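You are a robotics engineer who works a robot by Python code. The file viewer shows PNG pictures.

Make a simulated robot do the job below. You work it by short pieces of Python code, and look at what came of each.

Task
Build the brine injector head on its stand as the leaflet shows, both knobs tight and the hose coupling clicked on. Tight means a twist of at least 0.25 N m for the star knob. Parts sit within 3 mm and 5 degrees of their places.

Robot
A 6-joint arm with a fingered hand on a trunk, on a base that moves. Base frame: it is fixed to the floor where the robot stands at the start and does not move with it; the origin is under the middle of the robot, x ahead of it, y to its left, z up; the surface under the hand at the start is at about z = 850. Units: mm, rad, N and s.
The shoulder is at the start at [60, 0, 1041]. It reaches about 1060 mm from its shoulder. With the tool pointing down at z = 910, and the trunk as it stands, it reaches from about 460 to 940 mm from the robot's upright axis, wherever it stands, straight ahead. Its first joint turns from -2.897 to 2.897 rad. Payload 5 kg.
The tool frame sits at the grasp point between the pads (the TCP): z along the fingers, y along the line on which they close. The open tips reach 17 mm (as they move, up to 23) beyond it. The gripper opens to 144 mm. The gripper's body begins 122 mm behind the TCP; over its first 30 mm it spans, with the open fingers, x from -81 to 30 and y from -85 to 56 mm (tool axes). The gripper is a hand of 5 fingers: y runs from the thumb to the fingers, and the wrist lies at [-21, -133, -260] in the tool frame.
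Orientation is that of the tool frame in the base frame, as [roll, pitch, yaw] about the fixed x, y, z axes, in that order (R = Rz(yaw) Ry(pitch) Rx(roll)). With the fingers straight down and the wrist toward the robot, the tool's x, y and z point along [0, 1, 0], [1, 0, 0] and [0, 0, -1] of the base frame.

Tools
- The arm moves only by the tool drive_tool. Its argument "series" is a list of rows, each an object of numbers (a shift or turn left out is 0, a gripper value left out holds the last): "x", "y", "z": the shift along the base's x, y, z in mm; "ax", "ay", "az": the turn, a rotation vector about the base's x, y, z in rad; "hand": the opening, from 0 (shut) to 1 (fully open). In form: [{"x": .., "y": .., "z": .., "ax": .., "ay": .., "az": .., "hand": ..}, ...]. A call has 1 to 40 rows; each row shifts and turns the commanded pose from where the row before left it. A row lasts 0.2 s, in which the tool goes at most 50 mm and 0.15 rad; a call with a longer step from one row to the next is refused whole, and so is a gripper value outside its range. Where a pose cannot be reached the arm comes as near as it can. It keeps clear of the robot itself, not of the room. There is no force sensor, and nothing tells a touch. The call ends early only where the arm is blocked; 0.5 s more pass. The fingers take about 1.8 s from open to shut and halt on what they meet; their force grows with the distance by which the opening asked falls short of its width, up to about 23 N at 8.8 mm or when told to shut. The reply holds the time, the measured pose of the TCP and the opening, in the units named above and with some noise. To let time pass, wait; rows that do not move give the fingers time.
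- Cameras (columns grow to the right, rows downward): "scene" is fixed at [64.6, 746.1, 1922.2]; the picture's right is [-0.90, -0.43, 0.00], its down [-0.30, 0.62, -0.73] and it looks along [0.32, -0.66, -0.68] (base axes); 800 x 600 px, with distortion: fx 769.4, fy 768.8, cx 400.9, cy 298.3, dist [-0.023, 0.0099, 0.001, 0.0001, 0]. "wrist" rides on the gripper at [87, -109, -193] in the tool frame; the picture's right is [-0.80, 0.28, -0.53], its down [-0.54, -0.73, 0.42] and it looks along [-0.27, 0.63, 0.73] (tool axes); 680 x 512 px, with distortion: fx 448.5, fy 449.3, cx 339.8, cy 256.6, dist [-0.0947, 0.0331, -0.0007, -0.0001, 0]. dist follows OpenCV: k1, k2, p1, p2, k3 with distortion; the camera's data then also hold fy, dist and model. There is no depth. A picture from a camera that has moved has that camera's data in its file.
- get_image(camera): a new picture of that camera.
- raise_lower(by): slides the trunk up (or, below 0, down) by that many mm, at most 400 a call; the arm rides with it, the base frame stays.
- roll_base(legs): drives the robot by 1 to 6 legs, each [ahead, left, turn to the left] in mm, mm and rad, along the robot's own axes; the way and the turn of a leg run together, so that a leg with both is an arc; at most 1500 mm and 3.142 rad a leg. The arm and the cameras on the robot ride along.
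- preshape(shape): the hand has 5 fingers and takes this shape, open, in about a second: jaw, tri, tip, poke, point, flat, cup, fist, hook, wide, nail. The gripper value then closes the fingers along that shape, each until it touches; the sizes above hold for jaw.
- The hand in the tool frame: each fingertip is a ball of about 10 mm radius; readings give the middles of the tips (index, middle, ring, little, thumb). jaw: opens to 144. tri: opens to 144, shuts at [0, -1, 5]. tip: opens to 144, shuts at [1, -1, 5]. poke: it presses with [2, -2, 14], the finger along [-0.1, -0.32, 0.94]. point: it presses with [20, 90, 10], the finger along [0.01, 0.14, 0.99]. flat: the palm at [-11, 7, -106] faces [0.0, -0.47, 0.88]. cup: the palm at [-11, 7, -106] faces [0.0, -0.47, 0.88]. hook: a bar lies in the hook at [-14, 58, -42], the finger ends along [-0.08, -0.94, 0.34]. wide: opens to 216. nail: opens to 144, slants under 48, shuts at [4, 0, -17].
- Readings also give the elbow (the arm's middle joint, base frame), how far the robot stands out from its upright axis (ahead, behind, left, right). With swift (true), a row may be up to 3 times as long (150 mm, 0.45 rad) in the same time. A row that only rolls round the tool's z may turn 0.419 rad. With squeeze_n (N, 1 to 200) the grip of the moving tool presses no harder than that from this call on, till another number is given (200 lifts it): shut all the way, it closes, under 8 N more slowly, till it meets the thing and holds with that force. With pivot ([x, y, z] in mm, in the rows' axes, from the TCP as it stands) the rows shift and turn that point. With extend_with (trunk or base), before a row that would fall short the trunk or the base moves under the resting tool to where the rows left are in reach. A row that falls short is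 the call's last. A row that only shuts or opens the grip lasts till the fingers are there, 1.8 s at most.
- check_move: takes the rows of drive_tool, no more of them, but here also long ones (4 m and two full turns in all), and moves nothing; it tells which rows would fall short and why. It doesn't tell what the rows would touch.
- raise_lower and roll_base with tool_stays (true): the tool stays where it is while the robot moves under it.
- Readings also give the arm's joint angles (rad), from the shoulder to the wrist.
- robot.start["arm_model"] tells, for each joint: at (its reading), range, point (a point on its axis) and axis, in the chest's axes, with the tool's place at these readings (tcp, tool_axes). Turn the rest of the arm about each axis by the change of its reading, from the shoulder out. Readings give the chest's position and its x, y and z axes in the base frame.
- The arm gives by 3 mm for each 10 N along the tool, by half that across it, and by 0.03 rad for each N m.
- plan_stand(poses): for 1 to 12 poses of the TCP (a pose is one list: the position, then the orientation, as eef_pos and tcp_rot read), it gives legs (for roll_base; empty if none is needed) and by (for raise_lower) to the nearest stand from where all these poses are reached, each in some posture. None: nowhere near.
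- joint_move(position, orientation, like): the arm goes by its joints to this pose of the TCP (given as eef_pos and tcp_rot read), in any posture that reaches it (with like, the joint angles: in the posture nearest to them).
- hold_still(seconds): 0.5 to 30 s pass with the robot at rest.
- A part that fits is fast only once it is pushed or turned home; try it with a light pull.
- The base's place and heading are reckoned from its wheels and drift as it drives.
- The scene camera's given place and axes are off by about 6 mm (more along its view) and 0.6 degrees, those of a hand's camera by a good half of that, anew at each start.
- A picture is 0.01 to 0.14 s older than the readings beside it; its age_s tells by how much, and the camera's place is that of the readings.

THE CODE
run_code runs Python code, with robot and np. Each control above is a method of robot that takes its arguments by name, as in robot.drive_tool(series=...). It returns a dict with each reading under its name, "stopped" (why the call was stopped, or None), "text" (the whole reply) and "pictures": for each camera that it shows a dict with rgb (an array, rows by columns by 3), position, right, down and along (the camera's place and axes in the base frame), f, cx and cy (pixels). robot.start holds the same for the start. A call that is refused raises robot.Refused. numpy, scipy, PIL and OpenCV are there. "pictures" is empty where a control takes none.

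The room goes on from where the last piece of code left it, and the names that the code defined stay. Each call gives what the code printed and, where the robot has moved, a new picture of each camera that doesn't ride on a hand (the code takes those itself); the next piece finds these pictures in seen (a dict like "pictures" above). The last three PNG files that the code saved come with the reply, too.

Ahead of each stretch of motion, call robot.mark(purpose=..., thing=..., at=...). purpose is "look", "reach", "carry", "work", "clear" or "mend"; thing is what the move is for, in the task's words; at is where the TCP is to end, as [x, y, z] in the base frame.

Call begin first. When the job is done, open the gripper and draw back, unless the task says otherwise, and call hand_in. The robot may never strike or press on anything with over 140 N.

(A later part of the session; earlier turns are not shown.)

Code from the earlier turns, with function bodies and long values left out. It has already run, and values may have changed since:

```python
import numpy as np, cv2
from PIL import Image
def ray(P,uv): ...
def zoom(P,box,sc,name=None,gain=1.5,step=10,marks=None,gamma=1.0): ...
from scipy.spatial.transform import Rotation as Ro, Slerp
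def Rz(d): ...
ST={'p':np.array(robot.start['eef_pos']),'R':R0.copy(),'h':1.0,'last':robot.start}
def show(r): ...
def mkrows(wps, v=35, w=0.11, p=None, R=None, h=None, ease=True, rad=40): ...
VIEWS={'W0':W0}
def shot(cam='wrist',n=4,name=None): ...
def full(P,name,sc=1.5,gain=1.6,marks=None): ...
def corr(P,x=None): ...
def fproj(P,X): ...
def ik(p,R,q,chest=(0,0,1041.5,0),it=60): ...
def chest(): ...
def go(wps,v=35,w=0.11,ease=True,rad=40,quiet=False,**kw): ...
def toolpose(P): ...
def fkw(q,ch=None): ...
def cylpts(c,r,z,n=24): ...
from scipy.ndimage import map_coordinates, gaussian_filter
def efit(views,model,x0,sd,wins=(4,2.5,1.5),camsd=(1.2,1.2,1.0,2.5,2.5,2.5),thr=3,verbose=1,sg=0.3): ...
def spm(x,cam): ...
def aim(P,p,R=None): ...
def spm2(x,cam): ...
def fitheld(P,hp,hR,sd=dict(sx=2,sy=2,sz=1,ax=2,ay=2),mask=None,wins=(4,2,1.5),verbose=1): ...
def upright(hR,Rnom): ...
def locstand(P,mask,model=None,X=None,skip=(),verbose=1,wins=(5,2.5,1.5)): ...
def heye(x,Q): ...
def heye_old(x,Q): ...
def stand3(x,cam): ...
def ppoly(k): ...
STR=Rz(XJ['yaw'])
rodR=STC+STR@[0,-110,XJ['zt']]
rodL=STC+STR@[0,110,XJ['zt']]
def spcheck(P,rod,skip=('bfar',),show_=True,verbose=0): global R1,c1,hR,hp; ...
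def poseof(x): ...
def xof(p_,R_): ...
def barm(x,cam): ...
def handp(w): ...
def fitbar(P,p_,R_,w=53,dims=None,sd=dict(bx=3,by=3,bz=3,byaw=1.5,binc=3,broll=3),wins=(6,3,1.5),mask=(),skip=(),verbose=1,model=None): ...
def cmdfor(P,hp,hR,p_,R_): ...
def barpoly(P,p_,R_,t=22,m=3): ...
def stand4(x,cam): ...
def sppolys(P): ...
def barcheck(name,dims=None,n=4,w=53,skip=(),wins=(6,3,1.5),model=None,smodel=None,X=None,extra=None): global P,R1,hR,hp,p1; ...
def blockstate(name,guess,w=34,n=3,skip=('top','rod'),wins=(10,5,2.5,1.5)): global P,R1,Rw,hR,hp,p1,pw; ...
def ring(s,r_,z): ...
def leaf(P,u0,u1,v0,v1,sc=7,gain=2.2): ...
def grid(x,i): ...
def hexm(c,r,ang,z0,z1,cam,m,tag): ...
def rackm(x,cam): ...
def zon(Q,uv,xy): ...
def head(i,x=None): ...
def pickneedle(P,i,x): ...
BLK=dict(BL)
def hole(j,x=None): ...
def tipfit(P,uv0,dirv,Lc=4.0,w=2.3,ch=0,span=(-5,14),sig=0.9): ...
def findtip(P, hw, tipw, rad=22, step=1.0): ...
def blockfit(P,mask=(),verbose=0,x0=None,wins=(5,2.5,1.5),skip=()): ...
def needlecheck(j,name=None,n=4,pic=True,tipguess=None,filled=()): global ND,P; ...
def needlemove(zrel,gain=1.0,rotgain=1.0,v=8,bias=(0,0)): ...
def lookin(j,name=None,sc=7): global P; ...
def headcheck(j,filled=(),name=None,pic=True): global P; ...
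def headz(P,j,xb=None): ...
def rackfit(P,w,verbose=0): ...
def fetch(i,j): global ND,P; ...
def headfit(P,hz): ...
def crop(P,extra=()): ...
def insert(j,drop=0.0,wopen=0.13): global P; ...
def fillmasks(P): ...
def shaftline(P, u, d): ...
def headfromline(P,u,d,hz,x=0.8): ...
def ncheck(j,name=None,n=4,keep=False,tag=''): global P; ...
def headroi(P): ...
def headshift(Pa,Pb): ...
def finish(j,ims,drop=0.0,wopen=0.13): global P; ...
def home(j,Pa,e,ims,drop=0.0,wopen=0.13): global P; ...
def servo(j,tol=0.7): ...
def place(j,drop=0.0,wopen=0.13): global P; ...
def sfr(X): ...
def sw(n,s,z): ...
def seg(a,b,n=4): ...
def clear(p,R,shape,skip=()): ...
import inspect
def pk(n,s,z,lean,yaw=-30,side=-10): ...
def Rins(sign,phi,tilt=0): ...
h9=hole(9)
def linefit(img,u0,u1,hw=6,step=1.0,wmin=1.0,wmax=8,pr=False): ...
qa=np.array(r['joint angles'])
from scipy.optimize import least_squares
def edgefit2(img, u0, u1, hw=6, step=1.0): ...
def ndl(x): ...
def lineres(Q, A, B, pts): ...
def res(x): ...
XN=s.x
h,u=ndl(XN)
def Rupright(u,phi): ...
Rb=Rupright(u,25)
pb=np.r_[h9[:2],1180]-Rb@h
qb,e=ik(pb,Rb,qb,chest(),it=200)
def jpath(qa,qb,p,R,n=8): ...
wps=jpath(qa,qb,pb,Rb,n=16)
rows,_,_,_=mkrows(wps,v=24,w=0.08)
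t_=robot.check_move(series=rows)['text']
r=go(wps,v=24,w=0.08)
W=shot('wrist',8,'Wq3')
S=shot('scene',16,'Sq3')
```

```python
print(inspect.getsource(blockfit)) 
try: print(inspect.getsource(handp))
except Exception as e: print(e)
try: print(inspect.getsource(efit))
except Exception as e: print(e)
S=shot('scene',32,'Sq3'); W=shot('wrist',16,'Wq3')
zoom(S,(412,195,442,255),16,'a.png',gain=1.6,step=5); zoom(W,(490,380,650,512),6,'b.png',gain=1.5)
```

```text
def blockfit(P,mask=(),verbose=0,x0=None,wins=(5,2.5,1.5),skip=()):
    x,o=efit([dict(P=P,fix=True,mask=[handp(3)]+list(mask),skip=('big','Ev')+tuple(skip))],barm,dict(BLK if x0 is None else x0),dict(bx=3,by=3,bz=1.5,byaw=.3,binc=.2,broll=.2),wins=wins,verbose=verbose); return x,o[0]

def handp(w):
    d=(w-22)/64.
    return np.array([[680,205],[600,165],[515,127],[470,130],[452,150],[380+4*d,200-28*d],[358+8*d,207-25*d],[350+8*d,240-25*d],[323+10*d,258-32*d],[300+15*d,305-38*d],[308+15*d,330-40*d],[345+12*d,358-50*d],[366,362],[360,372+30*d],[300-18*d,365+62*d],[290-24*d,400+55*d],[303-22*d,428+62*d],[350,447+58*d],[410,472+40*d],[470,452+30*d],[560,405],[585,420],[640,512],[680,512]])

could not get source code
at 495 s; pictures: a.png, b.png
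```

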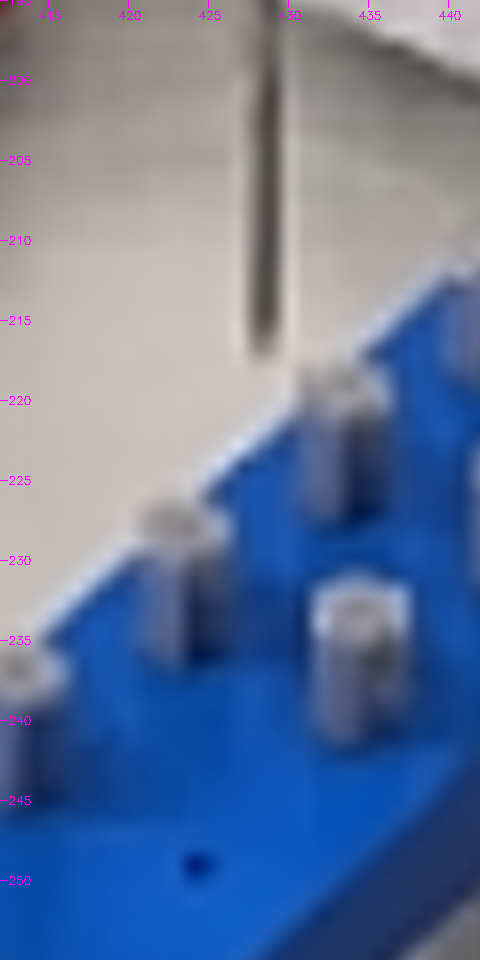

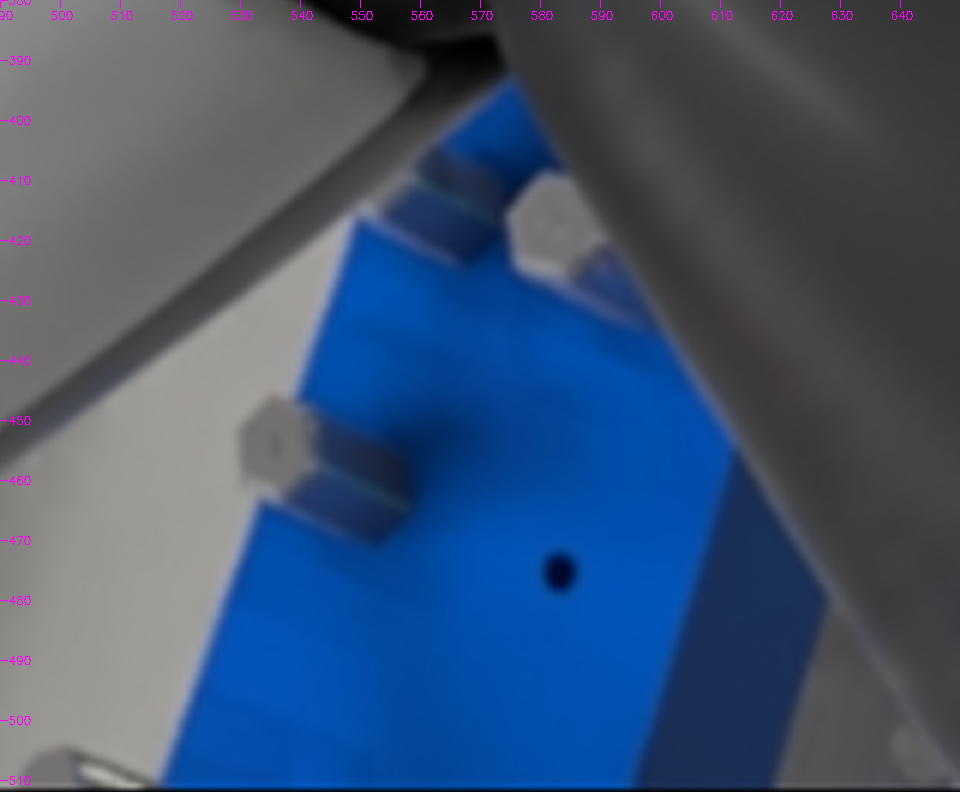

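```python
NAILM=np.array([[680,205],[600,165],[515,127],[470,130],[452,150],[385,205],[345,260],[322,320],[310,370],[296,420],[305,455],[365,480],[405,506],[440,505],[500,457],[575,398],[645,512],[680,512]])
def blockfitN(P,verbose=0,x0=None):
    Q=corr(P); masks=[NAILM]+fillmasks(P)+[cv2.convexHull(fproj(Q,np.vstack([cylpts(c,9,988),cylpts(c,9,1037)])).astype(np.float32))[:,0] for c in(rodL,rodR)]
    x,o=efit([dict(P=P,fix=True,mask=masks,skip=('big','Ev'))],barm,dict(BLK if x0 is None else x0),dict(bx=4,by=4,bz=1.5,byaw=.3,binc=.2,broll=.2),wins=(8,4,2.5,1.5),verbose=verbose); return x,o[0]
def blob(img,uv,rad=4):
    u=np.array(uv,float)
    for it in range(3):
        dy,dx=np.mgrid[-rad:rad+.01:.25,-rad:rad+.01:.25]; v=map_coordinates(img,[u[1]+dy,u[0]+dx],order=1); rr=np.hypot(dx,dy)
        bg=np.median(v[(rr>rad-1)&(rr<=rad)]); w=np.maximum((bg-v)-0.3*(bg-v.min()),0)*(rr<=rad); u=u+[(w*dx).sum()/w.sum(),(w*dy).sum()/w.sum()]
    return u
HS9=blob(S['fl'][...,2],(424.3,249),3); hw9=blob(W['fl'][...,2],(583.3,475.3),6); print(HS9,hw9)
xb,ob=blockfitN(W); print({k:round(float(xb[k]),2) for k in('bx','by','bz','byaw')},ob['ok'].sum(),fproj(corr(W),hole(9,xb)), fproj(corr(S),hole(9)))
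ol=linefit(S['fl'],(428.7,199),(428.4,214),hw=3.5); print(ol[:,:3].round(2).T)
g=S['fl'].mean(2); print([(y,round(float(g[y,427:431].min()))) for y in range(212,221)])
ow=linefit(W['fl'],(366,363),(382,371),hw=7); print(ow[:,[0,1,2]].round(1).T)
```

```text
[424.33 249.05] [583.28 475.4 ]
{'bx': 518.83, 'by': -359.14, 'bz': 987.21, 'byaw': -9.83} 22 [[583.28 475.38]] [[423.04 251.15]]
[[428.72 428.85 428.8  428.68 428.63 428.68 428.73 428.69 428.67 428.65 428.65 428.62 428.58 428.55 428.53 428.52]
 [199.   200.   201.   202.   203.   204.   205.   206.   207.   208.   209.   210.   211.   212.   213.   214.  ]
 [ 37.97  49.12  61.41  65.45  62.46  65.05  65.21  66.64  69.58  76.19  80.58  81.16  83.95  82.23  81.5   83.38]]
[(212, 54), (213, 55), (214, 55), (215, 62), (216, 78), (217, 96), (218, 118), (219, 123), (220, 123)]
[[367.  367.8 368.6 369.4 370.2 371.1 371.7 372.2 373.  373.9 374.9 375.8 376.7 377.5 378.4 379.4 380.4 381.3]
 [361.  361.6 362.3 362.9 363.6 363.9 365.  366.3 366.9 367.3 367.5 367.9 368.4 369.  369.5 369.7 369.9 370.5]
 [ 35.9  33.3  30.2  35.7  38.1  35.6  37.7  41.4  47.1  47.3  46.2  47.5  47.5  44.6  40.   38.5  37.4  33.4]]
at 495 s; pictures: none, as the robot has not moved
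```

```python
Qs=corr(S); SOFF=HS9-fproj(Qs,hole(9))[0]
def sproj(X): return fproj(Qs,X)+SOFF
def slineres(A,B,pts):
    a,b=sproj(np.array([A,B])); d=(b-a)/np.linalg.norm(b-a); return (pts[:,:2]-a)@[-d[1],d[0]]
STOPS=[dict(W=W,xb=xb,ow=ow[7:17:3,:2],ol=ol[[2,6,10,14],:2]-[0.2,0],tipv=216.6,sd=0.5)]
def nres(x):
    h,u=ndl(x); R_=[(h[2]+9.5)/1.2,(h[1]+3)/1.2]
    for i,s_ in enumerate(STOPS):
        W_=s_['W']; Q=corr(W_); pt,Rt=toolpose(W_)
        if s_.get('ow') is not None: R_+=list(lineres(Q,pt+Rt@h,pt+Rt@(h+119*u),s_['ow'])/0.9)
        if i==0: R_+=list((fproj(Q,pt+Rt@(h-9.1*u))[0]-[329.3,345])/0.7)
        dz=x[5]+x[6+i]; dv=ray(Q,fproj(Q,hole(9,s_['xb']))[0])[0]; off=hole(9)-(hole(9,s_['xb'])+dv/dv[2]*dz); R_.append(x[6+i]/0.5)
        A=pt+Rt@h+off; B=pt+Rt@(h+119.1*u)+off; s_['A'],s_['B']=A,B
        R_+=list(slineres(A,B,s_['ol'])/s_['sd'])
        if s_.get('tipv') is not None: R_.append((sproj(B)[0][1]-s_['tipv']-x[-1])/0.35)
    R_+=[x[5]/0.9,x[-1]/0.5]
    return np.array(R_)
def nfit(pr=True):
    global XN,h,u
    s=least_squares(nres,np.r_[XN[:5],np.zeros(2+len(STOPS))]); XN=s.x; nres(XN); h,u=ndl(XN); L_=STOPS[-1]
    C=np.linalg.inv(s.jac.T@s.jac); J=[]
    for k in range(len(XN)):
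        dx=np.zeros(len(XN)); dx[k]=1e-4; B0=L_['B'].copy(); nres(XN+dx); J.append((L_['B']-B0)/1e-4); nres(XN)
    J=np.array(J).T; Ct=J@C@J.T; w_,V_=np.linalg.eigh(Ct[:2,:2])
    e=L_['B']-hole(9); ax=(L_['A']-L_['B'])/119.1
    if pr: print('x',XN.round(3),'\nres',s.fun.round(1),'\ntip-hole',e.round(2),'sd',np.sqrt(w_).round(2),'along',V_[:,1].round(2),'lean deg',np.degrees(ax[:2]).round(1))
    return e,ax
e,ax=nfit()
def nmove(P,e,ax,zrel,gain=1.0,rotgain=1.0,bias=(0,0),yaw=0):
    pt,Rt=toolpose(P); M=Rz(yaw)@Ro.from_rotvec(rotgain*np.cross(ax,[0,0,1])).as_matrix(); tw=pt+Rt@(h+119.1*u)
    nt=tw-np.r_[gain*(e[:2]-bias),e[2]-zrel]; return aim(P,nt+M@(pt-tw),M@Rt)
wp=nmove(W,e,ax,14); print(wp[0]-ST['p'],clear(wp[0],wp[1],'nail'))
```

```text
x [ 0.09 -2.66 -9.98  0.07 -0.04 -0.22 -0.07  0.12] 
res [-0.4  0.3  0.2  0.1  0.3 -0.2 -0.2  0.3 -0.1 -0.3 -0.1 -0.   0.2  0.2 -0.2  0.2] 
tip-hole [-4.95 -3.07 76.27] sd [0.58 1.47] along [-0.41  0.91] lean deg [1.3 0.6]
[  2.27   1.75 -62.  ] {'heads': 39, 'block': 52, 'rodLt': 62, 'rodL': 94}
at 495 s; pictures: none, as the robot has not moved
```

```python
wp=nmove(W,e,ax,14,yaw=15); print(clear(wp[0],wp[1],'nail'), ik(wp[0],wp[1],ST['last']['joint angles'],chest(),it=150))
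rows,_,_,_=mkrows([wp],v=14,w=0.05); t_=robot.check_move(series=rows)['text']; print(t_[:100]); assert t_.startswith('every')
robot.mark(purpose='mend',thing='needle, back to hole 9',at=[float(v) for v in wp[0]])
r=go([wp],v=14,w=0.05)
S=shot('scene',32,'Sq4'); W=shot('wrist',16,'Wq4')
zoom(S,(410,200,440,260),16,'a.png',gain=1.6,step=5); zoom(W,(450,380,630,512),5.5,'b.png',gain=1.5); zoom(W,(315,320,400,390),12,'c.png',gain=2.2)
```

```text
{'heads': 34, 'block': 50, 'rodLt': 68, 'rodRt': 85} (array([ 0.29, -0.01,  0.  ,  2.32, -0.01, -0.87,  2.06]), np.float64(0.12790751712421367))
every row is in reach
fingertips at the last pose, as now bent (base frame): [[519.0, -302.0, 1123.0
t 496.8 pos [ 527.6 -288.6 1120.5] err [-1.56 -2.66  2.5 ] rot err mrad [-0.3 -1.7 -3. ] w 2.7 stop None
  tips [[4.9, 8.8, -15.1], [-12.2, -4.0, -81.0], [-35.7, -7.7, -90.9], [-51.1, -9.0, -98.4], [2.5, -15.4, -18.7]] q [0.288, -0.017, 0.0, 2.32, -0.014, -0.862, 2.059]
at 497 s; pictures: scene, a.png, b.png, c.png
```

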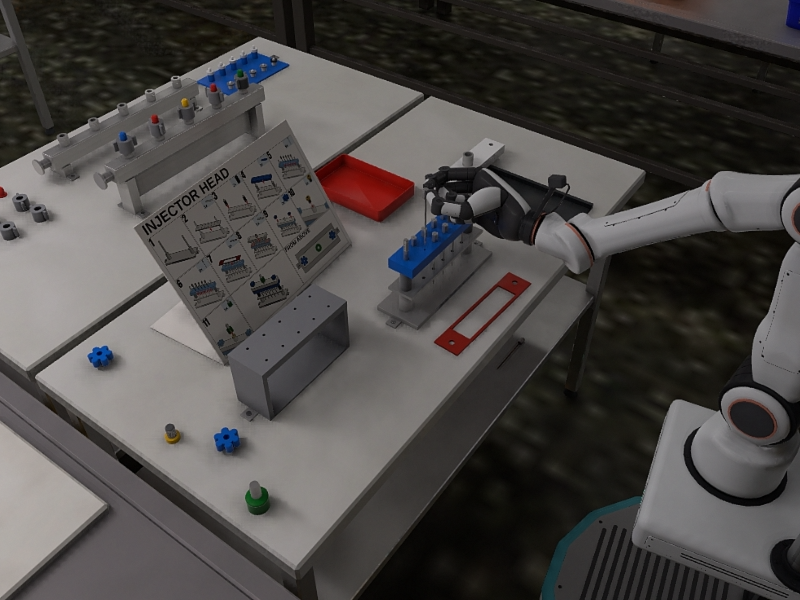

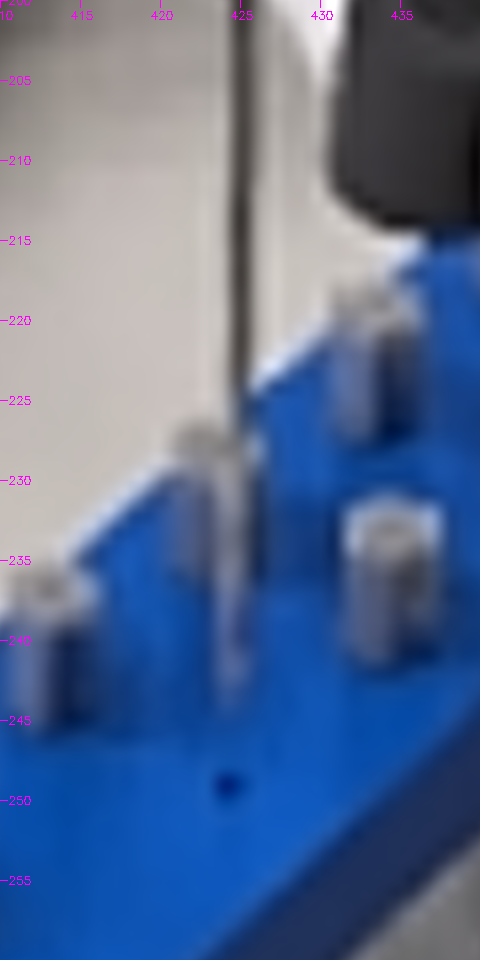

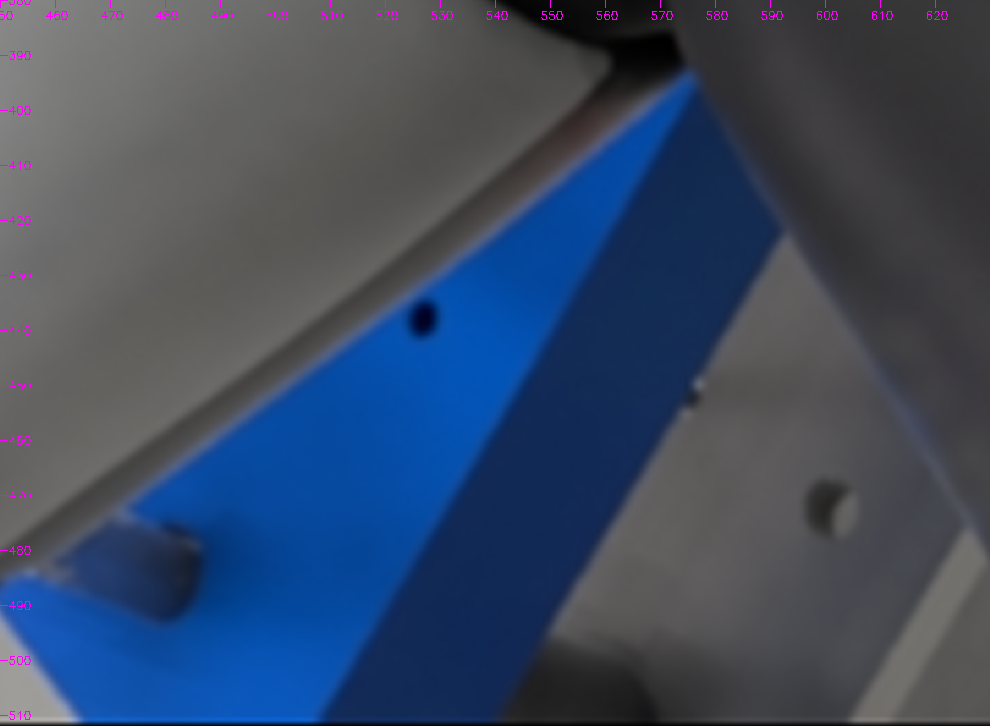

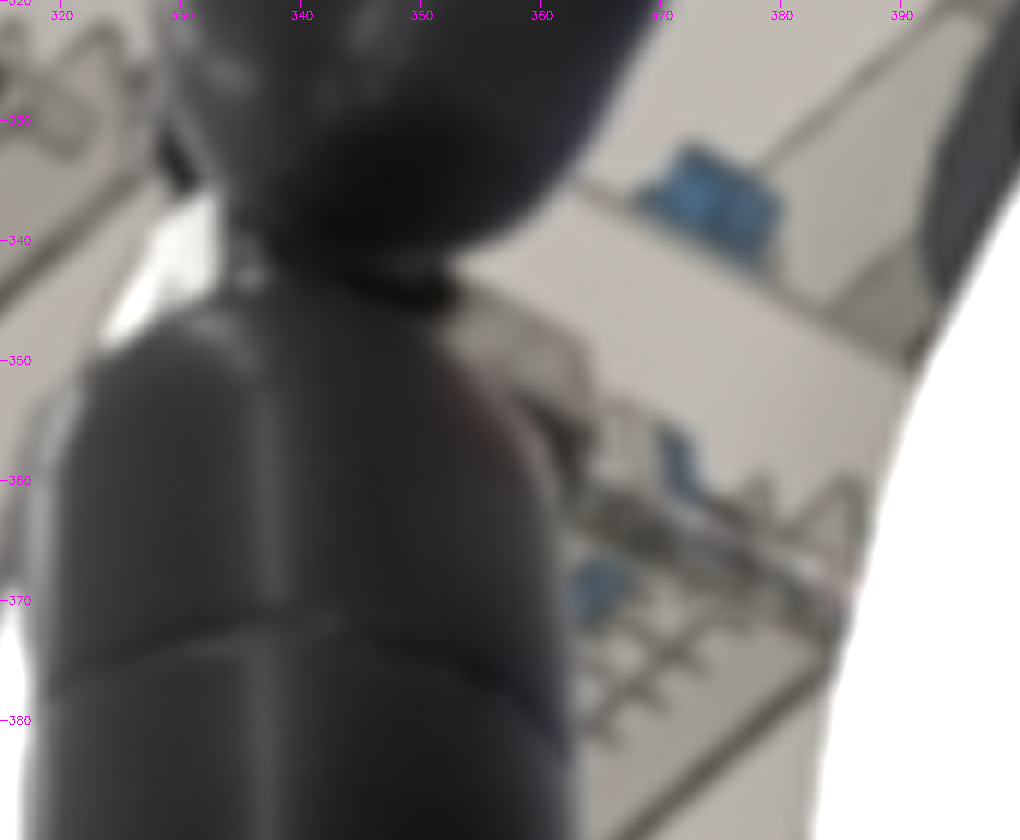

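```python
def sneedle(S,Sref,rows,x0,hw=3):
    # needle's column per row from its loss of blue against a picture without it
    a=S['fl']; b=Sref['fl']; k=(a[250:256,416:421].mean())/(b[250:256,416:421].mean()); b=b*k
    D=(b[...,2]-b[...,0])-(a[...,2]-a[...,0]); out=[]
    for y in rows:
        xs=np.arange(int(round(x0))-hw,int(round(x0))+hw+1); w=D[y,xs]; w2=np.maximum(w-0.1*w.max(),0); out.append([w2@xs/w2.sum(),y,w.sum()])
    return np.array(out)
sn=sneedle(S,VIEWS['Sq2'],range(236,249),424.4); print(sn.round(2))
ol=linefit(S['fl'],(425.2,198),(425,220),hw=3.5,step=2); print(ol[:,:3].round(2).T)
NAILM=np.array([[680,205],[600,165],[515,127],[470,130],[452,150],[385,205],[345,260],[322,320],[310,370],[296,420],[305,455],[365,480],[405,506],[440,503],[500,454],[575,395],[645,512],[680,512]])
xb,ob=blockfitN(W); hw9=blob(W['fl'][...,2],(526.8,438),5); print({k:round(float(xb[k]),2) for k in('bx','by','bz','byaw')},ob['ok'].sum(),fproj(corr(W),hole(9,xb)),hw9)
```

```text
[[424.79 236.    82.69]
 [424.71 237.   118.3 ]
 [424.61 238.   150.35]
 [424.53 239.   167.04]
 [424.51 240.   173.4 ]
 [424.5  241.   174.05]
 [424.49 242.   159.85]
 [424.48 243.   127.99]
 [424.48 244.    90.46]
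 [424.5  245.    56.53]
 [424.54 246.    27.67]
 [424.65 247.    10.07]
 [425.58 248.     2.2 ]]
[[424.69 425.33 425.27 425.25 425.25 425.27 425.22 425.08 425.03 425.05 425.05 425.08]
 [198.   200.   202.   204.   206.   208.   210.   212.   214.   216.   218.   220.  ]
 [110.07  98.38  78.69  66.07  70.22  75.74  82.24  92.09 105.73 102.26 103.72 102.47]]
{'bx': 518.39, 'by': -359.22, 'bz': 989.45, 'byaw': -9.83} 32 [[526.83 437.86]] [526.92 437.87]
at 497 s; pictures: none, as the robot has not moved
```

```python
STOPS.append(dict(W=W,xb=xb,ow=None,ol=np.vstack([ol[[3,7,10],:2],sn[[4,5,6,7],:2]]),tipv=244.1,sd=0.3))
e,ax=nfit()
for yw in(-35,-40,-45):
    wp=nmove(W,e,ax,4.5,yaw=yw); print(yw,clear(wp[0],wp[1],'nail'),clear(wp[0]-[0,0,85],wp[1],'nail'), ik(wp[0],wp[1],ST['last']['joint angles'],chest(),it=150))
```

```text
x [-0.01 -2.51 -9.69  0.07 -0.05 -0.36  0.16 -0.28  0.33] 
res [-0.2  0.4  0.2  0.1  0.3 -0.2 -0.4  0.3  0.3 -0.1  0.1  0.3  0.6 -0.  -0.6  0.2  0.2 -0.2 -0.1 -0.1 -0.2 -0.2  0.5 -0.4  0.7] 
tip-hole [-0.26  1.01 11.75] sd [0.28 1.14] along [-0.43  0.9 ] lean deg [0.3 0.1]
-35 {'heads': 40, 'block': 50, 'rodLt': 51, 'rodL': 83} {'heads': 10, 'block': 13, 'rodLt': 17, 'guide': 38} (array([-0.14,  0.1 ,  0.  ,  2.22,  1.42, -1.27,  1.32]), np.float64(0.08207113610515028))
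-40 {'heads': 41, 'rodLt': 49, 'block': 50, 'rodL': 81} {'heads': 10, 'rodLt': 13, 'block': 15, 'rodL': 37} (array([-0.19,  0.14,  0.  ,  2.17,  1.56, -1.38,  1.29]), np.float64(0.004406663303087355))
-45 {'heads': 42, 'rodLt': 46, 'block': 51, 'rodL': 80} {'rodLt': 9, 'heads': 10, 'block': 18, 'rodL': 35} (array([-0.22,  0.19,  0.  ,  2.11,  1.7 , -1.48,  1.28]), np.float64(0.10555097454341365))
at 497 s; pictures: none, as the robot has not moved
```

```python
wps=[nmove(W,e,ax,11.75-6.5*k**2,yaw=-42*k,gain=k,rotgain=0) for k in (0.25,0.5,0.75,1)]
rows,_,_,_=mkrows(wps,v=14,w=0.07); t_=robot.check_move(series=rows)['text']; print(len(rows),t_[:100]); assert t_.startswith('every')
robot.mark(purpose='mend',thing='needle, back to hole 9',at=[float(v) for v in wps[-1][0]])
r=go(wps,v=14,w=0.07)
S=shot('scene',32,'Sq5'); W=shot('wrist',16,'Wq5')
zoom(S,(410,200,440,260),16,'a.png',gain=1.6,step=5); zoom(W,(450,380,630,512),5.5,'b.png',gain=1.5); zoom(W,(315,320,400,390),12,'c.png',gain=2.2)
```

```text
12 every row is in reach
fingertips at the last pose, as now bent (base frame): [[510.0, -301.0, 1117.0
t 499.7 pos [ 527.3 -295.  1113.8] err [-1.41 -0.48  2.3 ] rot err mrad [ 1.4  6.4 -4.6] w 2.6 stop None
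  tips [[4.9, 8.8, -15.1], [-12.2, -4.0, -81.0], [-35.7, -7.7, -90.9], [-51.1, -9.0, -98.4], [2.5, -15.4, -18.7]] q [-0.206, 0.145, 0.0, 2.142, 1.634, -1.407, 1.26]
at 500 s; pictures: scene, a.png, b.png, c.png
```

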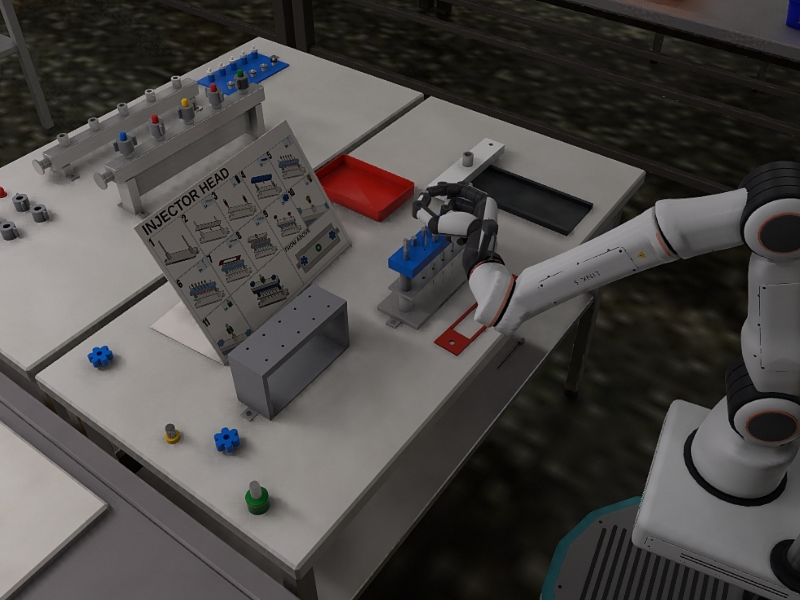

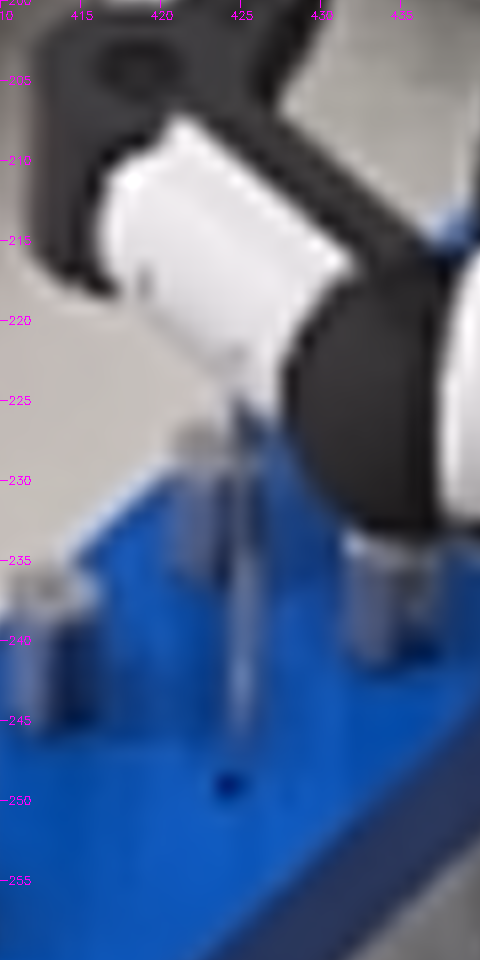

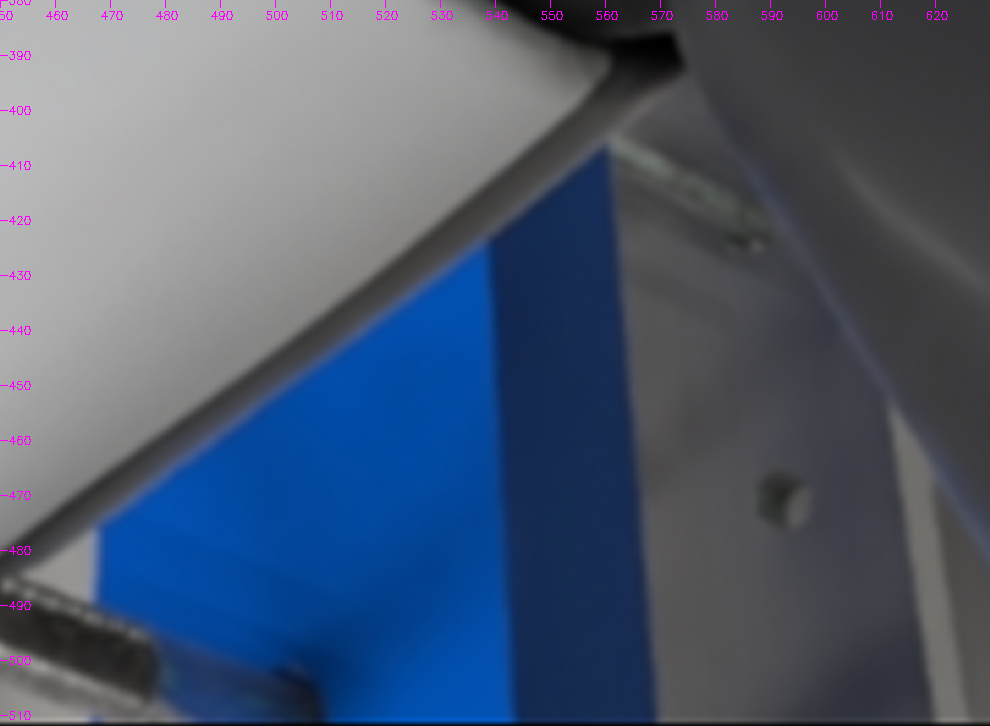

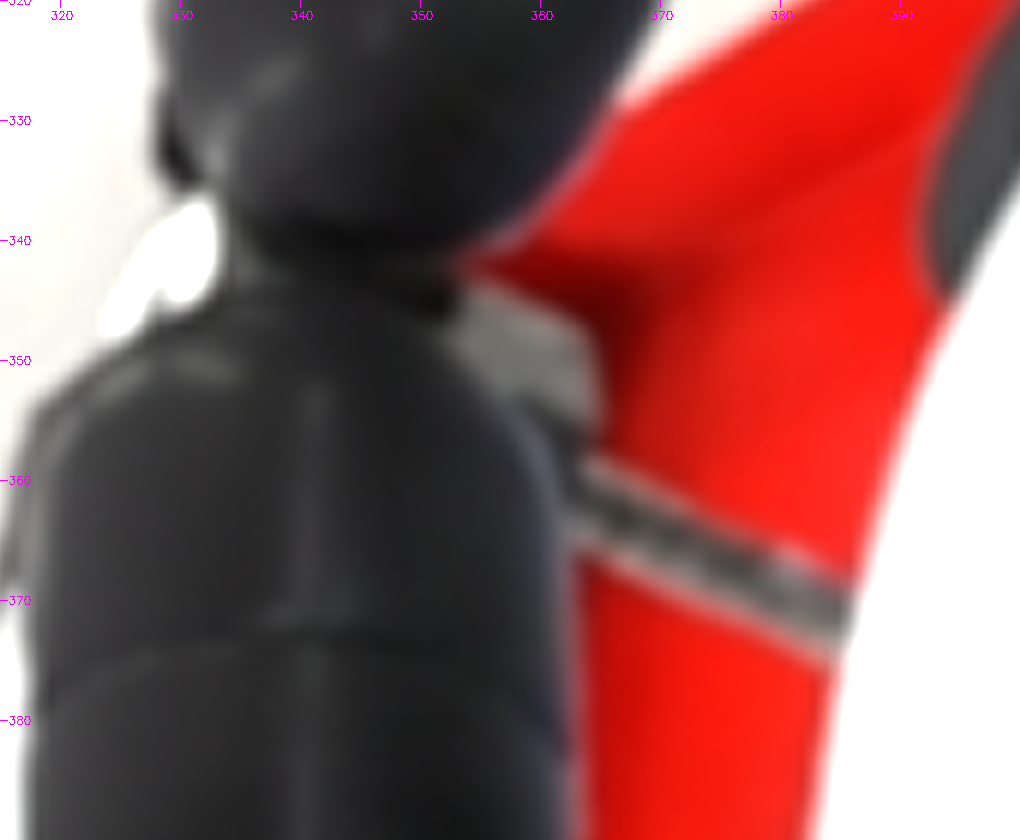

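```python
f=W['fl']; red=(f[...,0]-f[...,2])/(f[...,0]+f[...,2]+10)
ow=edgefit2(red,(367,363.5),(381.5,370.5),hw=8); print(ow.round(2).T); print(np.polyfit(ow[:,0],ow[:,1],1))
sn=sneedle(S,VIEWS['Sq2'],range(237,251),425); print(sn.round(2).T)
xb,ob=blockfitN(W); print({k:round(float(xb[k]),2) for k in('bx','by','bz','byaw')},ob['ok'].sum())
W4=VIEWS['Wq4']; xb4=STOPS[1]['xb']
def ghole(xb): return hole(9,xb)-[0,0,72]
a=zoom(W4,(590,461,612,483),22,gain=2.5,step=2,marks=fproj(corr(W4),ghole(xb4))); b=zoom(W,(582,460,604,482),22,gain=2.5,step=2,marks=fproj(corr(W),ghole(xb)))
Image.fromarray(np.hstack([a,b])).save('a.png'); print(fproj(corr(W4),ghole(xb4)),fproj(corr(W),ghole(xb)))
th=np.linspace(0,2*np.pi,40)
def rodfoot(xb,sg=1):
    p_,R_=poseof(xb); return p_+np.c_[5.5*np.cos(th),110*sg+5.5*np.sin(th),0*th]@R_.T
a=zoom(W4,(460,465,500,505),12,gain=2.5,step=5,marks=fproj(corr(W4),rodfoot(xb4))); b=zoom(W,(480,480,520,520),12,gain=2.5,step=5,marks=fproj(corr(W),rodfoot(xb)))
Image.fromarray(np.hstack([a,b])).save('b.png')
```

```text
[[367.13 367.92 368.78 369.66 370.52 371.35 372.23 373.15 374.05 374.97 375.9  376.84 377.83 378.82 379.76 380.64 381.52]
 [363.23 363.89 364.41 364.89 365.42 365.99 366.47 366.86 367.29 367.68 368.07 368.42 368.67 368.93 369.27 369.75 370.23]
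 [  7.4    7.7    7.9    7.8    7.6    7.3    7.2    7.1    7.1    7.     6.9    6.9    7.1    7.3    7.5    7.4    7.3 ]]
[  0.46 195.27]
[[425.56 425.45 425.34 425.28 425.22 425.22 425.23 425.24 425.22 425.29 425.46 425.65 425.91 425.88]
 [237.   238.   239.   240.   241.   242.   243.   244.   245.   246.   247.   248.   249.   250.  ]
 [133.04 168.76 179.2  177.4  176.46 180.6  185.7  183.73 165.94 134.62 100.82  68.42  39.63  27.52]]
{'bx': 519.82, 'by': -359.88, 'bz': 986.51, 'byaw': -9.79} 14
[[601.95 473.4 ]] [[593.19 470.01]]
at 500 s; pictures: a.png, b.png
```

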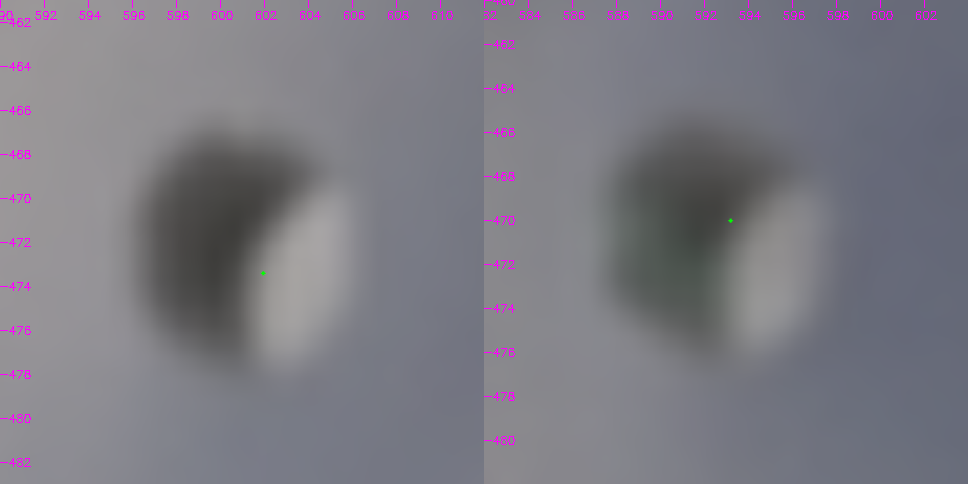

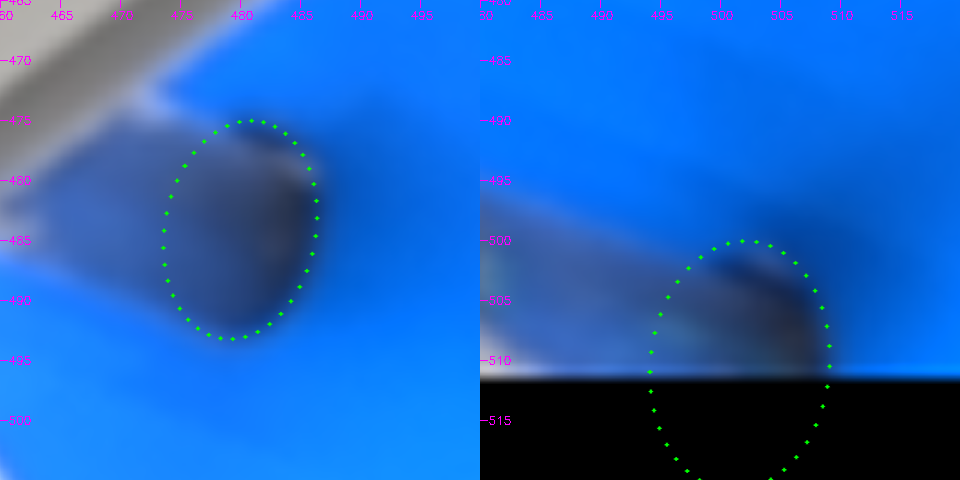

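```python
xb5=dict(xb); dv=STR@[0,0.9,0]; xb5['bx']+=dv[0]; xb5['by']+=dv[1]; print(fproj(corr(W),ghole(xb5)))
# height along the ray from the readings and the earlier stops
Q=corr(W); dv=ray(Q,fproj(Q,hole(9,xb5))[0])[0]; k=(987.8-xb5['bz'])/dv[2]
for key,i in(('bx',0),('by',1),('bz',2)): xb5[key]+=k*dv[i]
print({k:round(float(xb5[k]),2) for k in('bx','by','bz')},fproj(corr(W),ghole(xb5)))
STOPS[0]['ow']=None
STOPS.append(dict(W=W,xb=xb5,ow=ow[::2,:2],ol=sn[[3,4,5,6,7,8],:2],tipv=247.1,sd=0.35))
e,ax=nfit()
print([ (s_['B']-hole(9)).round(1) for s_ in STOPS])
```

```text
[[593.36 471.41]]
{'bx': 519.0, 'by': -358.16, 'bz': 987.8} [[593.78 471.61]]
x [-0.09 -2.63 -9.66  0.09 -0.05 -0.27  0.37 -0.24 -0.21 -0.08] 
res [-0.1  0.3 -0.4  1.   0.7  0.2  0.4  0.7  1.   0.1 -0.5  0.   0.  -0.3 -0.  -0.  -0.1 -0.1  0.3 -0.3  0.1  0.3  0.6  0.5  0.5  0.2 -0.1  0.  -0.4 -0.3 -0.2
 -0.2 -0.2 -0.3 -0.2 -0.5 -0.3 -0.2] 
tip-hole [-1.24 -0.67  5.34] sd [0.26 0.95] along [-0.32  0.95] lean deg [1.  0.7]
[array([-5.1, -4.7, 75.7]), array([ 0.3, -0.5, 11.6]), array([-1.2, -0.7,  5.3])]
at 500 s; pictures: none, as the robot has not moved
```

```python
def pshift(Pa,Pb,box):
    x0,y0,x1,y1=box; a=Pa['fl'].mean(2); b=Pb['fl'].mean(2); T_=a[y0:y1,x0:x1].astype(np.float32); m=12
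    Rm=cv2.matchTemplate(b[y0-m:y1+m,x0-m:x1+m].astype(np.float32),T_,cv2.TM_CCOEFF_NORMED); j,i=np.unravel_index(Rm.argmax(),Rm.shape)
    j=min(max(j,1),Rm.shape[0]-2); i=min(max(i,1),Rm.shape[1]-2)
    dx=(Rm[j,i-1]-Rm[j,i+1])/2/(Rm[j,i-1]-2*Rm[j,i]+Rm[j,i+1]); dy=(Rm[j-1,i]-Rm[j+1,i])/2/(Rm[j-1,i]-2*Rm[j,i]+Rm[j+1,i])
    return np.array([i-m+dx,j-m+dy]),Rm.max()
W5=W
def newstop(name,tipv=None):
    global W,S
    S=shot('scene',24,'S'+name); W=shot('wrist',8,'W'+name); Q=corr(W)
    sh,sc=pshift(W5,W,(583,461,603,481)); x=dict(xb5); target=fproj(corr(W5),ghole(xb5))[0]+sh
    xe,ob=blockfitN(W,x0=xb5)
    def f(d):
        y=dict(xb5); y['bx']+=d[0]; y['by']+=d[1]; y['bz']+=d[2]; return np.r_[(fproj(Q,ghole(y))[0]-target)/0.15,d/1.0]
    d=least_squares(f,np.zeros(3)).x; x['bx']+=d[0]; x['by']+=d[1]; x['bz']+=d[2]
    sn=sneedle(S,VIEWS['Sq2'],range(238,251),424.5); print('shift',sh.round(2),round(sc,2),'d',d.round(2),'edges n',(STR.T@(hole(9,xe)-hole(9,x))).round(1)); print(sn.round(2).T)
    STOPS.append(dict(W=W,xb=x,ow=None,ol=sn[[2,3,4,5,6,7],:2],tipv=tipv,sd=0.35))
    zoom(S,(414,232,434,256),30,'a.png',gain=1.6,step=2); zoom(W,(315,320,400,390),12,'c.png',gain=2.2)
    return nfit()
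wp=nmove(W,e,ax,2.8,rotgain=0.7)
r=go([wp],v=3,w=0.04)
e,ax=newstop('q6')
```

```text
t 500.1 pos [ 527.8 -295.  1110.3] err [-0.66 -0.17  1.24] rot err mrad [ 0.6  3.2 -0.9] w 2.6 stop None
  tips [[4.9, 8.8, -15.1], [-12.2, -4.0, -81.0], [-35.7, -7.7, -90.9], [-51.1, -9.0, -98.4], [2.5, -15.4, -18.7]] q [-0.206, 0.154, 0.0, 2.145, 1.628, -1.415, 1.293]
shift [ 0.88 -5.08] 0.98 d [ 0.38 -0.38  0.41] edges n [ 1.5  0.3 -1.5]
[[424.72 424.64 424.56 424.46 424.4  424.38 424.36 424.35 424.46 424.63 424.79 425.3  425.36]
 [238.   239.   240.   241.   242.   243.   244.   245.   246.   247.   248.   249.   250.  ]
 [143.5  160.06 165.92 169.22 171.29 166.94 157.69 146.05 130.24 110.93  85.78  42.91  35.4 ]]
x [-0.1  -2.67 -9.67  0.09 -0.06 -0.26  0.42 -0.22 -0.02 -0.27 -0.14] 
res [-0.1  0.3 -0.5  1.2  0.8  0.2  0.5  0.7  1.1  0.  -0.4  0.   0.  -0.3  0.  -0.  -0.1 -0.1  0.2 -0.3  0.1  0.3  0.6  0.6  0.5  0.2 -0.1  0.1 -0.  -0.2 -0.
 -0.  -0.  -0.1 -0.  -0.4 -0.5 -0.5 -0.3 -0.2 -0.2 -0.2 -0.2 -0.3 -0.3] 
tip-hole [0.19 0.3  3.32] sd [0.24 0.87] along [-0.37  0.93] lean deg [0.2 0.3]
at 500 s; pictures: scene, a.png, c.png
```

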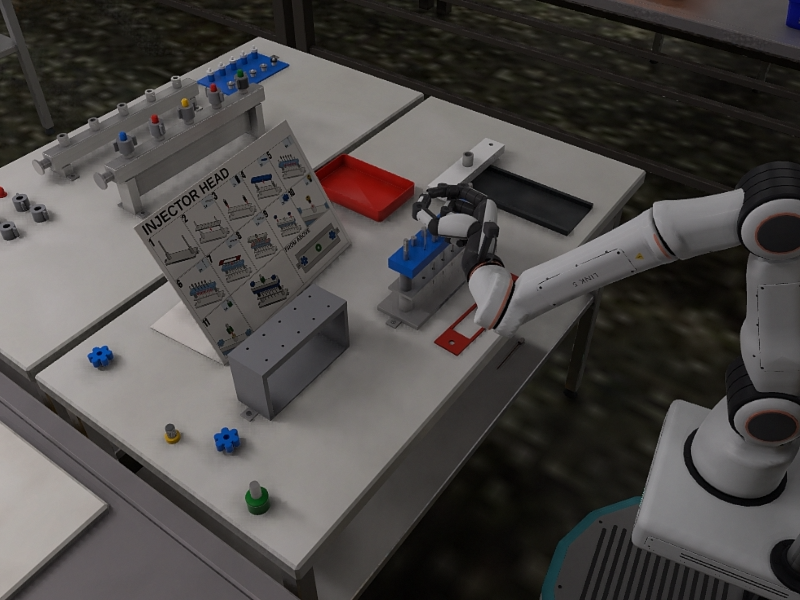

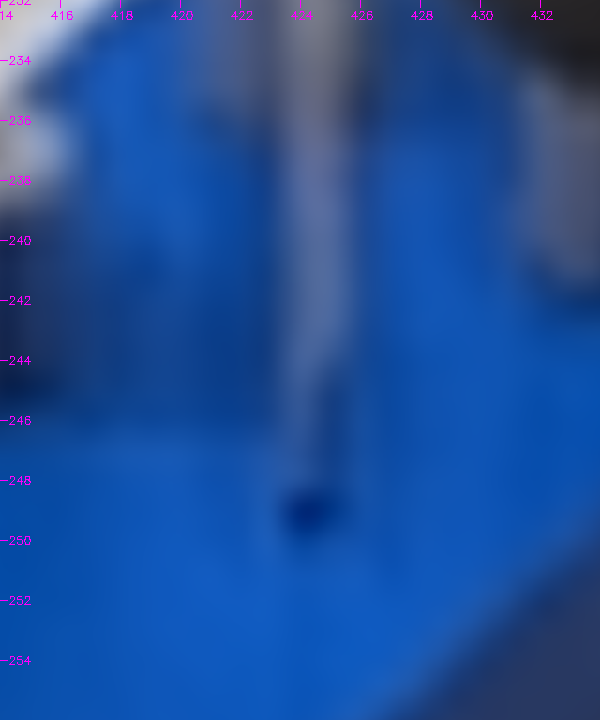

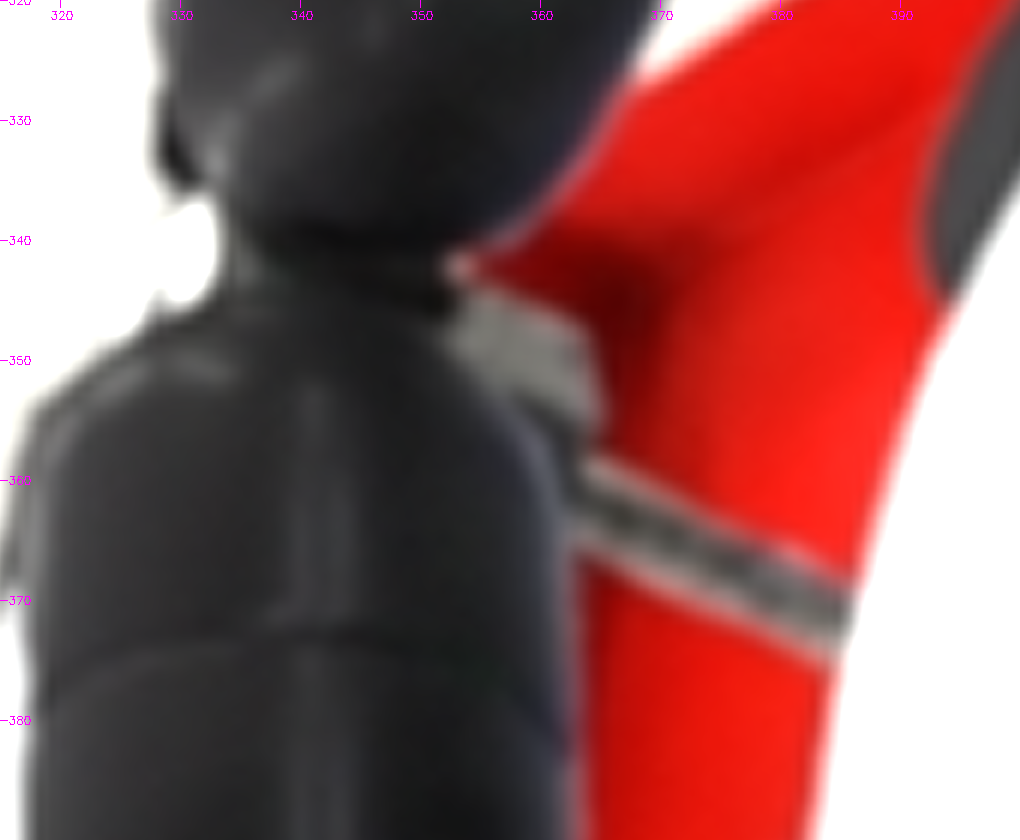

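```python
Wa=W
r=go([(ST['p']+[0,0,-6.0],None)],v=3,ease=False)
W=shot('wrist',8,'Wq7'); S=shot('scene',24,'Sq7')
print('head shift',pshift(Wa,W,(353,344,364,358)),'shaft',pshift(Wa,W,(366,358,384,378)),'guide',pshift(Wa,W,(584,456,604,476)))
f=W['fl']; red=(f[...,0]-f[...,2])/(f[...,0]+f[...,2]+10); o_=edgefit2(red,(367,363.5),(381.5,370.5),hw=8); print((o_[:,:2]-ow[:,:2]).round(2).T)
zoom(S,(414,232,434,256),30,'a.png',gain=1.6,step=2); zoom(W,(315,320,400,390),12,'c.png',gain=2.2)
```

```text
t 500.8 pos [ 527.2 -296.4 1104.9] err [-1.26 -1.57  1.84] rot err mrad [ 0.6  3.2 -0.9] w 2.6 stop None
  tips [[4.9, 8.8, -15.1], [-12.2, -4.0, -81.0], [-35.7, -7.7, -90.9], [-51.1, -9.0, -98.4], [2.5, -15.4, -18.7]] q [-0.202, 0.162, 0.0, 2.152, 1.621, -1.421, 1.312]
head shift (array([0.07, 0.03]), np.float32(0.98426414)) shaft (array([-0.15,  0.09]), np.float32(0.9457289)) guide (array([-6.6 ,  0.03]), np.float32(0.9721239))
[[ 0.02  0.02  0.02  0.02  0.04  0.09  0.09  0.09  0.07  0.02 -0.02 -0.04 -0.07 -0.09 -0.11 -0.07 -0.04]
 [-0.05 -0.05 -0.05 -0.05 -0.09 -0.18 -0.18 -0.18 -0.14 -0.05  0.05  0.09  0.14  0.18  0.23  0.14  0.09]]
at 501 s; pictures: scene, a.png, c.png
```

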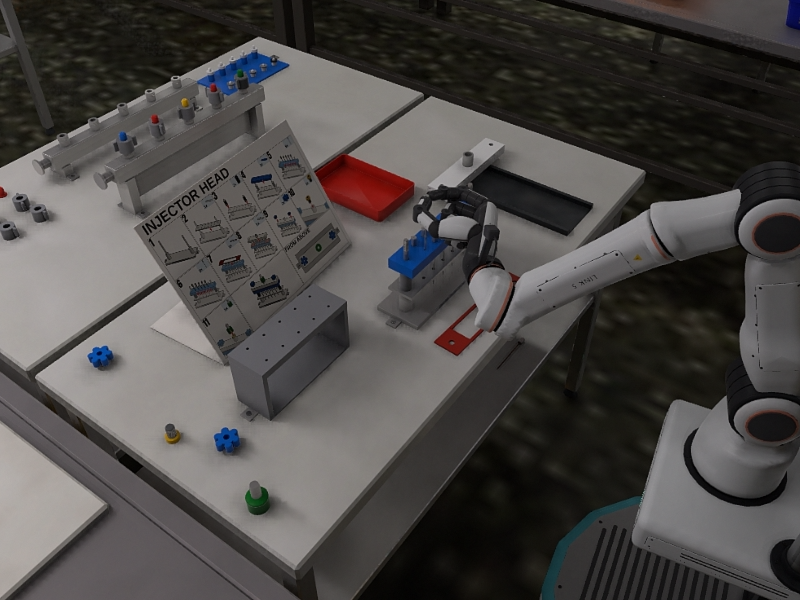

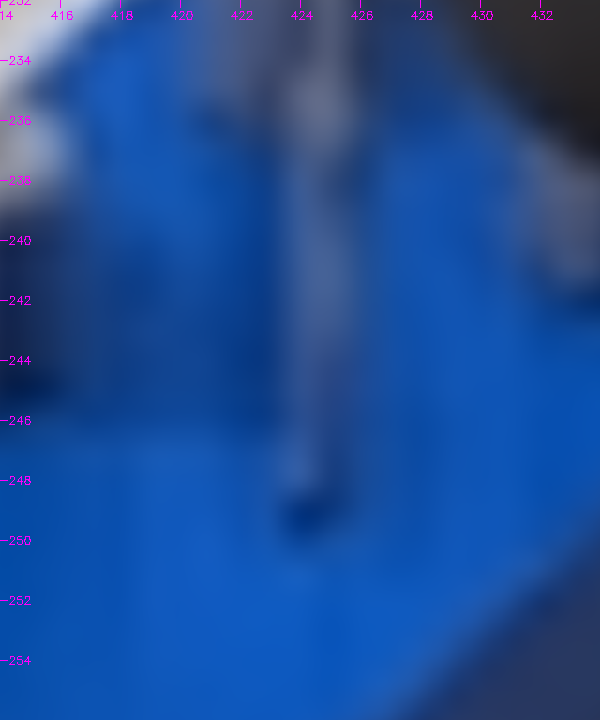

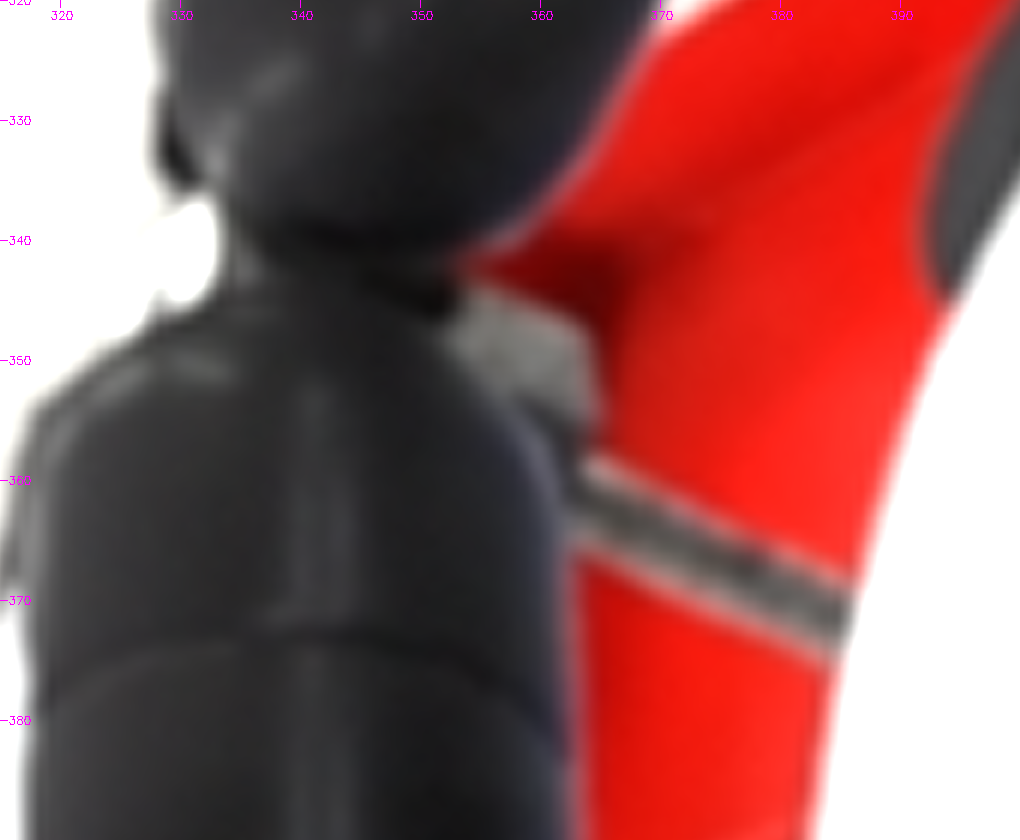

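```python
r=go([(ST['p']+[0.3,0.5,-10.0],None)],v=4,ease=False)
W=shot('wrist',8,'Wq8'); S=shot('scene',16,'Sq8')
print('head shift',pshift(Wa,W,(353,344,364,358)),'shaft',pshift(Wa,W,(366,358,384,378)))
zoom(S,(404,222,444,266),18,'a.png',gain=1.6,step=5); zoom(W,(315,320,400,390),12,'c.png',gain=2.2); zoom(W,(450,380,630,512),5.5,'b.png',gain=1.5)
```

```text
t 502.5 pos [ 526.3 -296.  1095.3] err [-2.46 -1.67  2.24] rot err mrad [ 0.6  3.2 -0.9] w 2.6 stop None
  tips [[4.9, 8.8, -15.1], [-12.2, -4.0, -81.0], [-35.7, -7.7, -90.9], [-51.1, -9.0, -98.4], [2.5, -15.4, -18.7]] q [-0.204, 0.18, 0.0, 2.157, 1.618, -1.431, 1.339]
head shift (array([ 0.07, -0.09]), np.float32(0.9708456)) shaft (array([-0.29,  0.12]), np.float32(0.68312573))
at 502 s; pictures: scene, a.png, c.png, b.png
```

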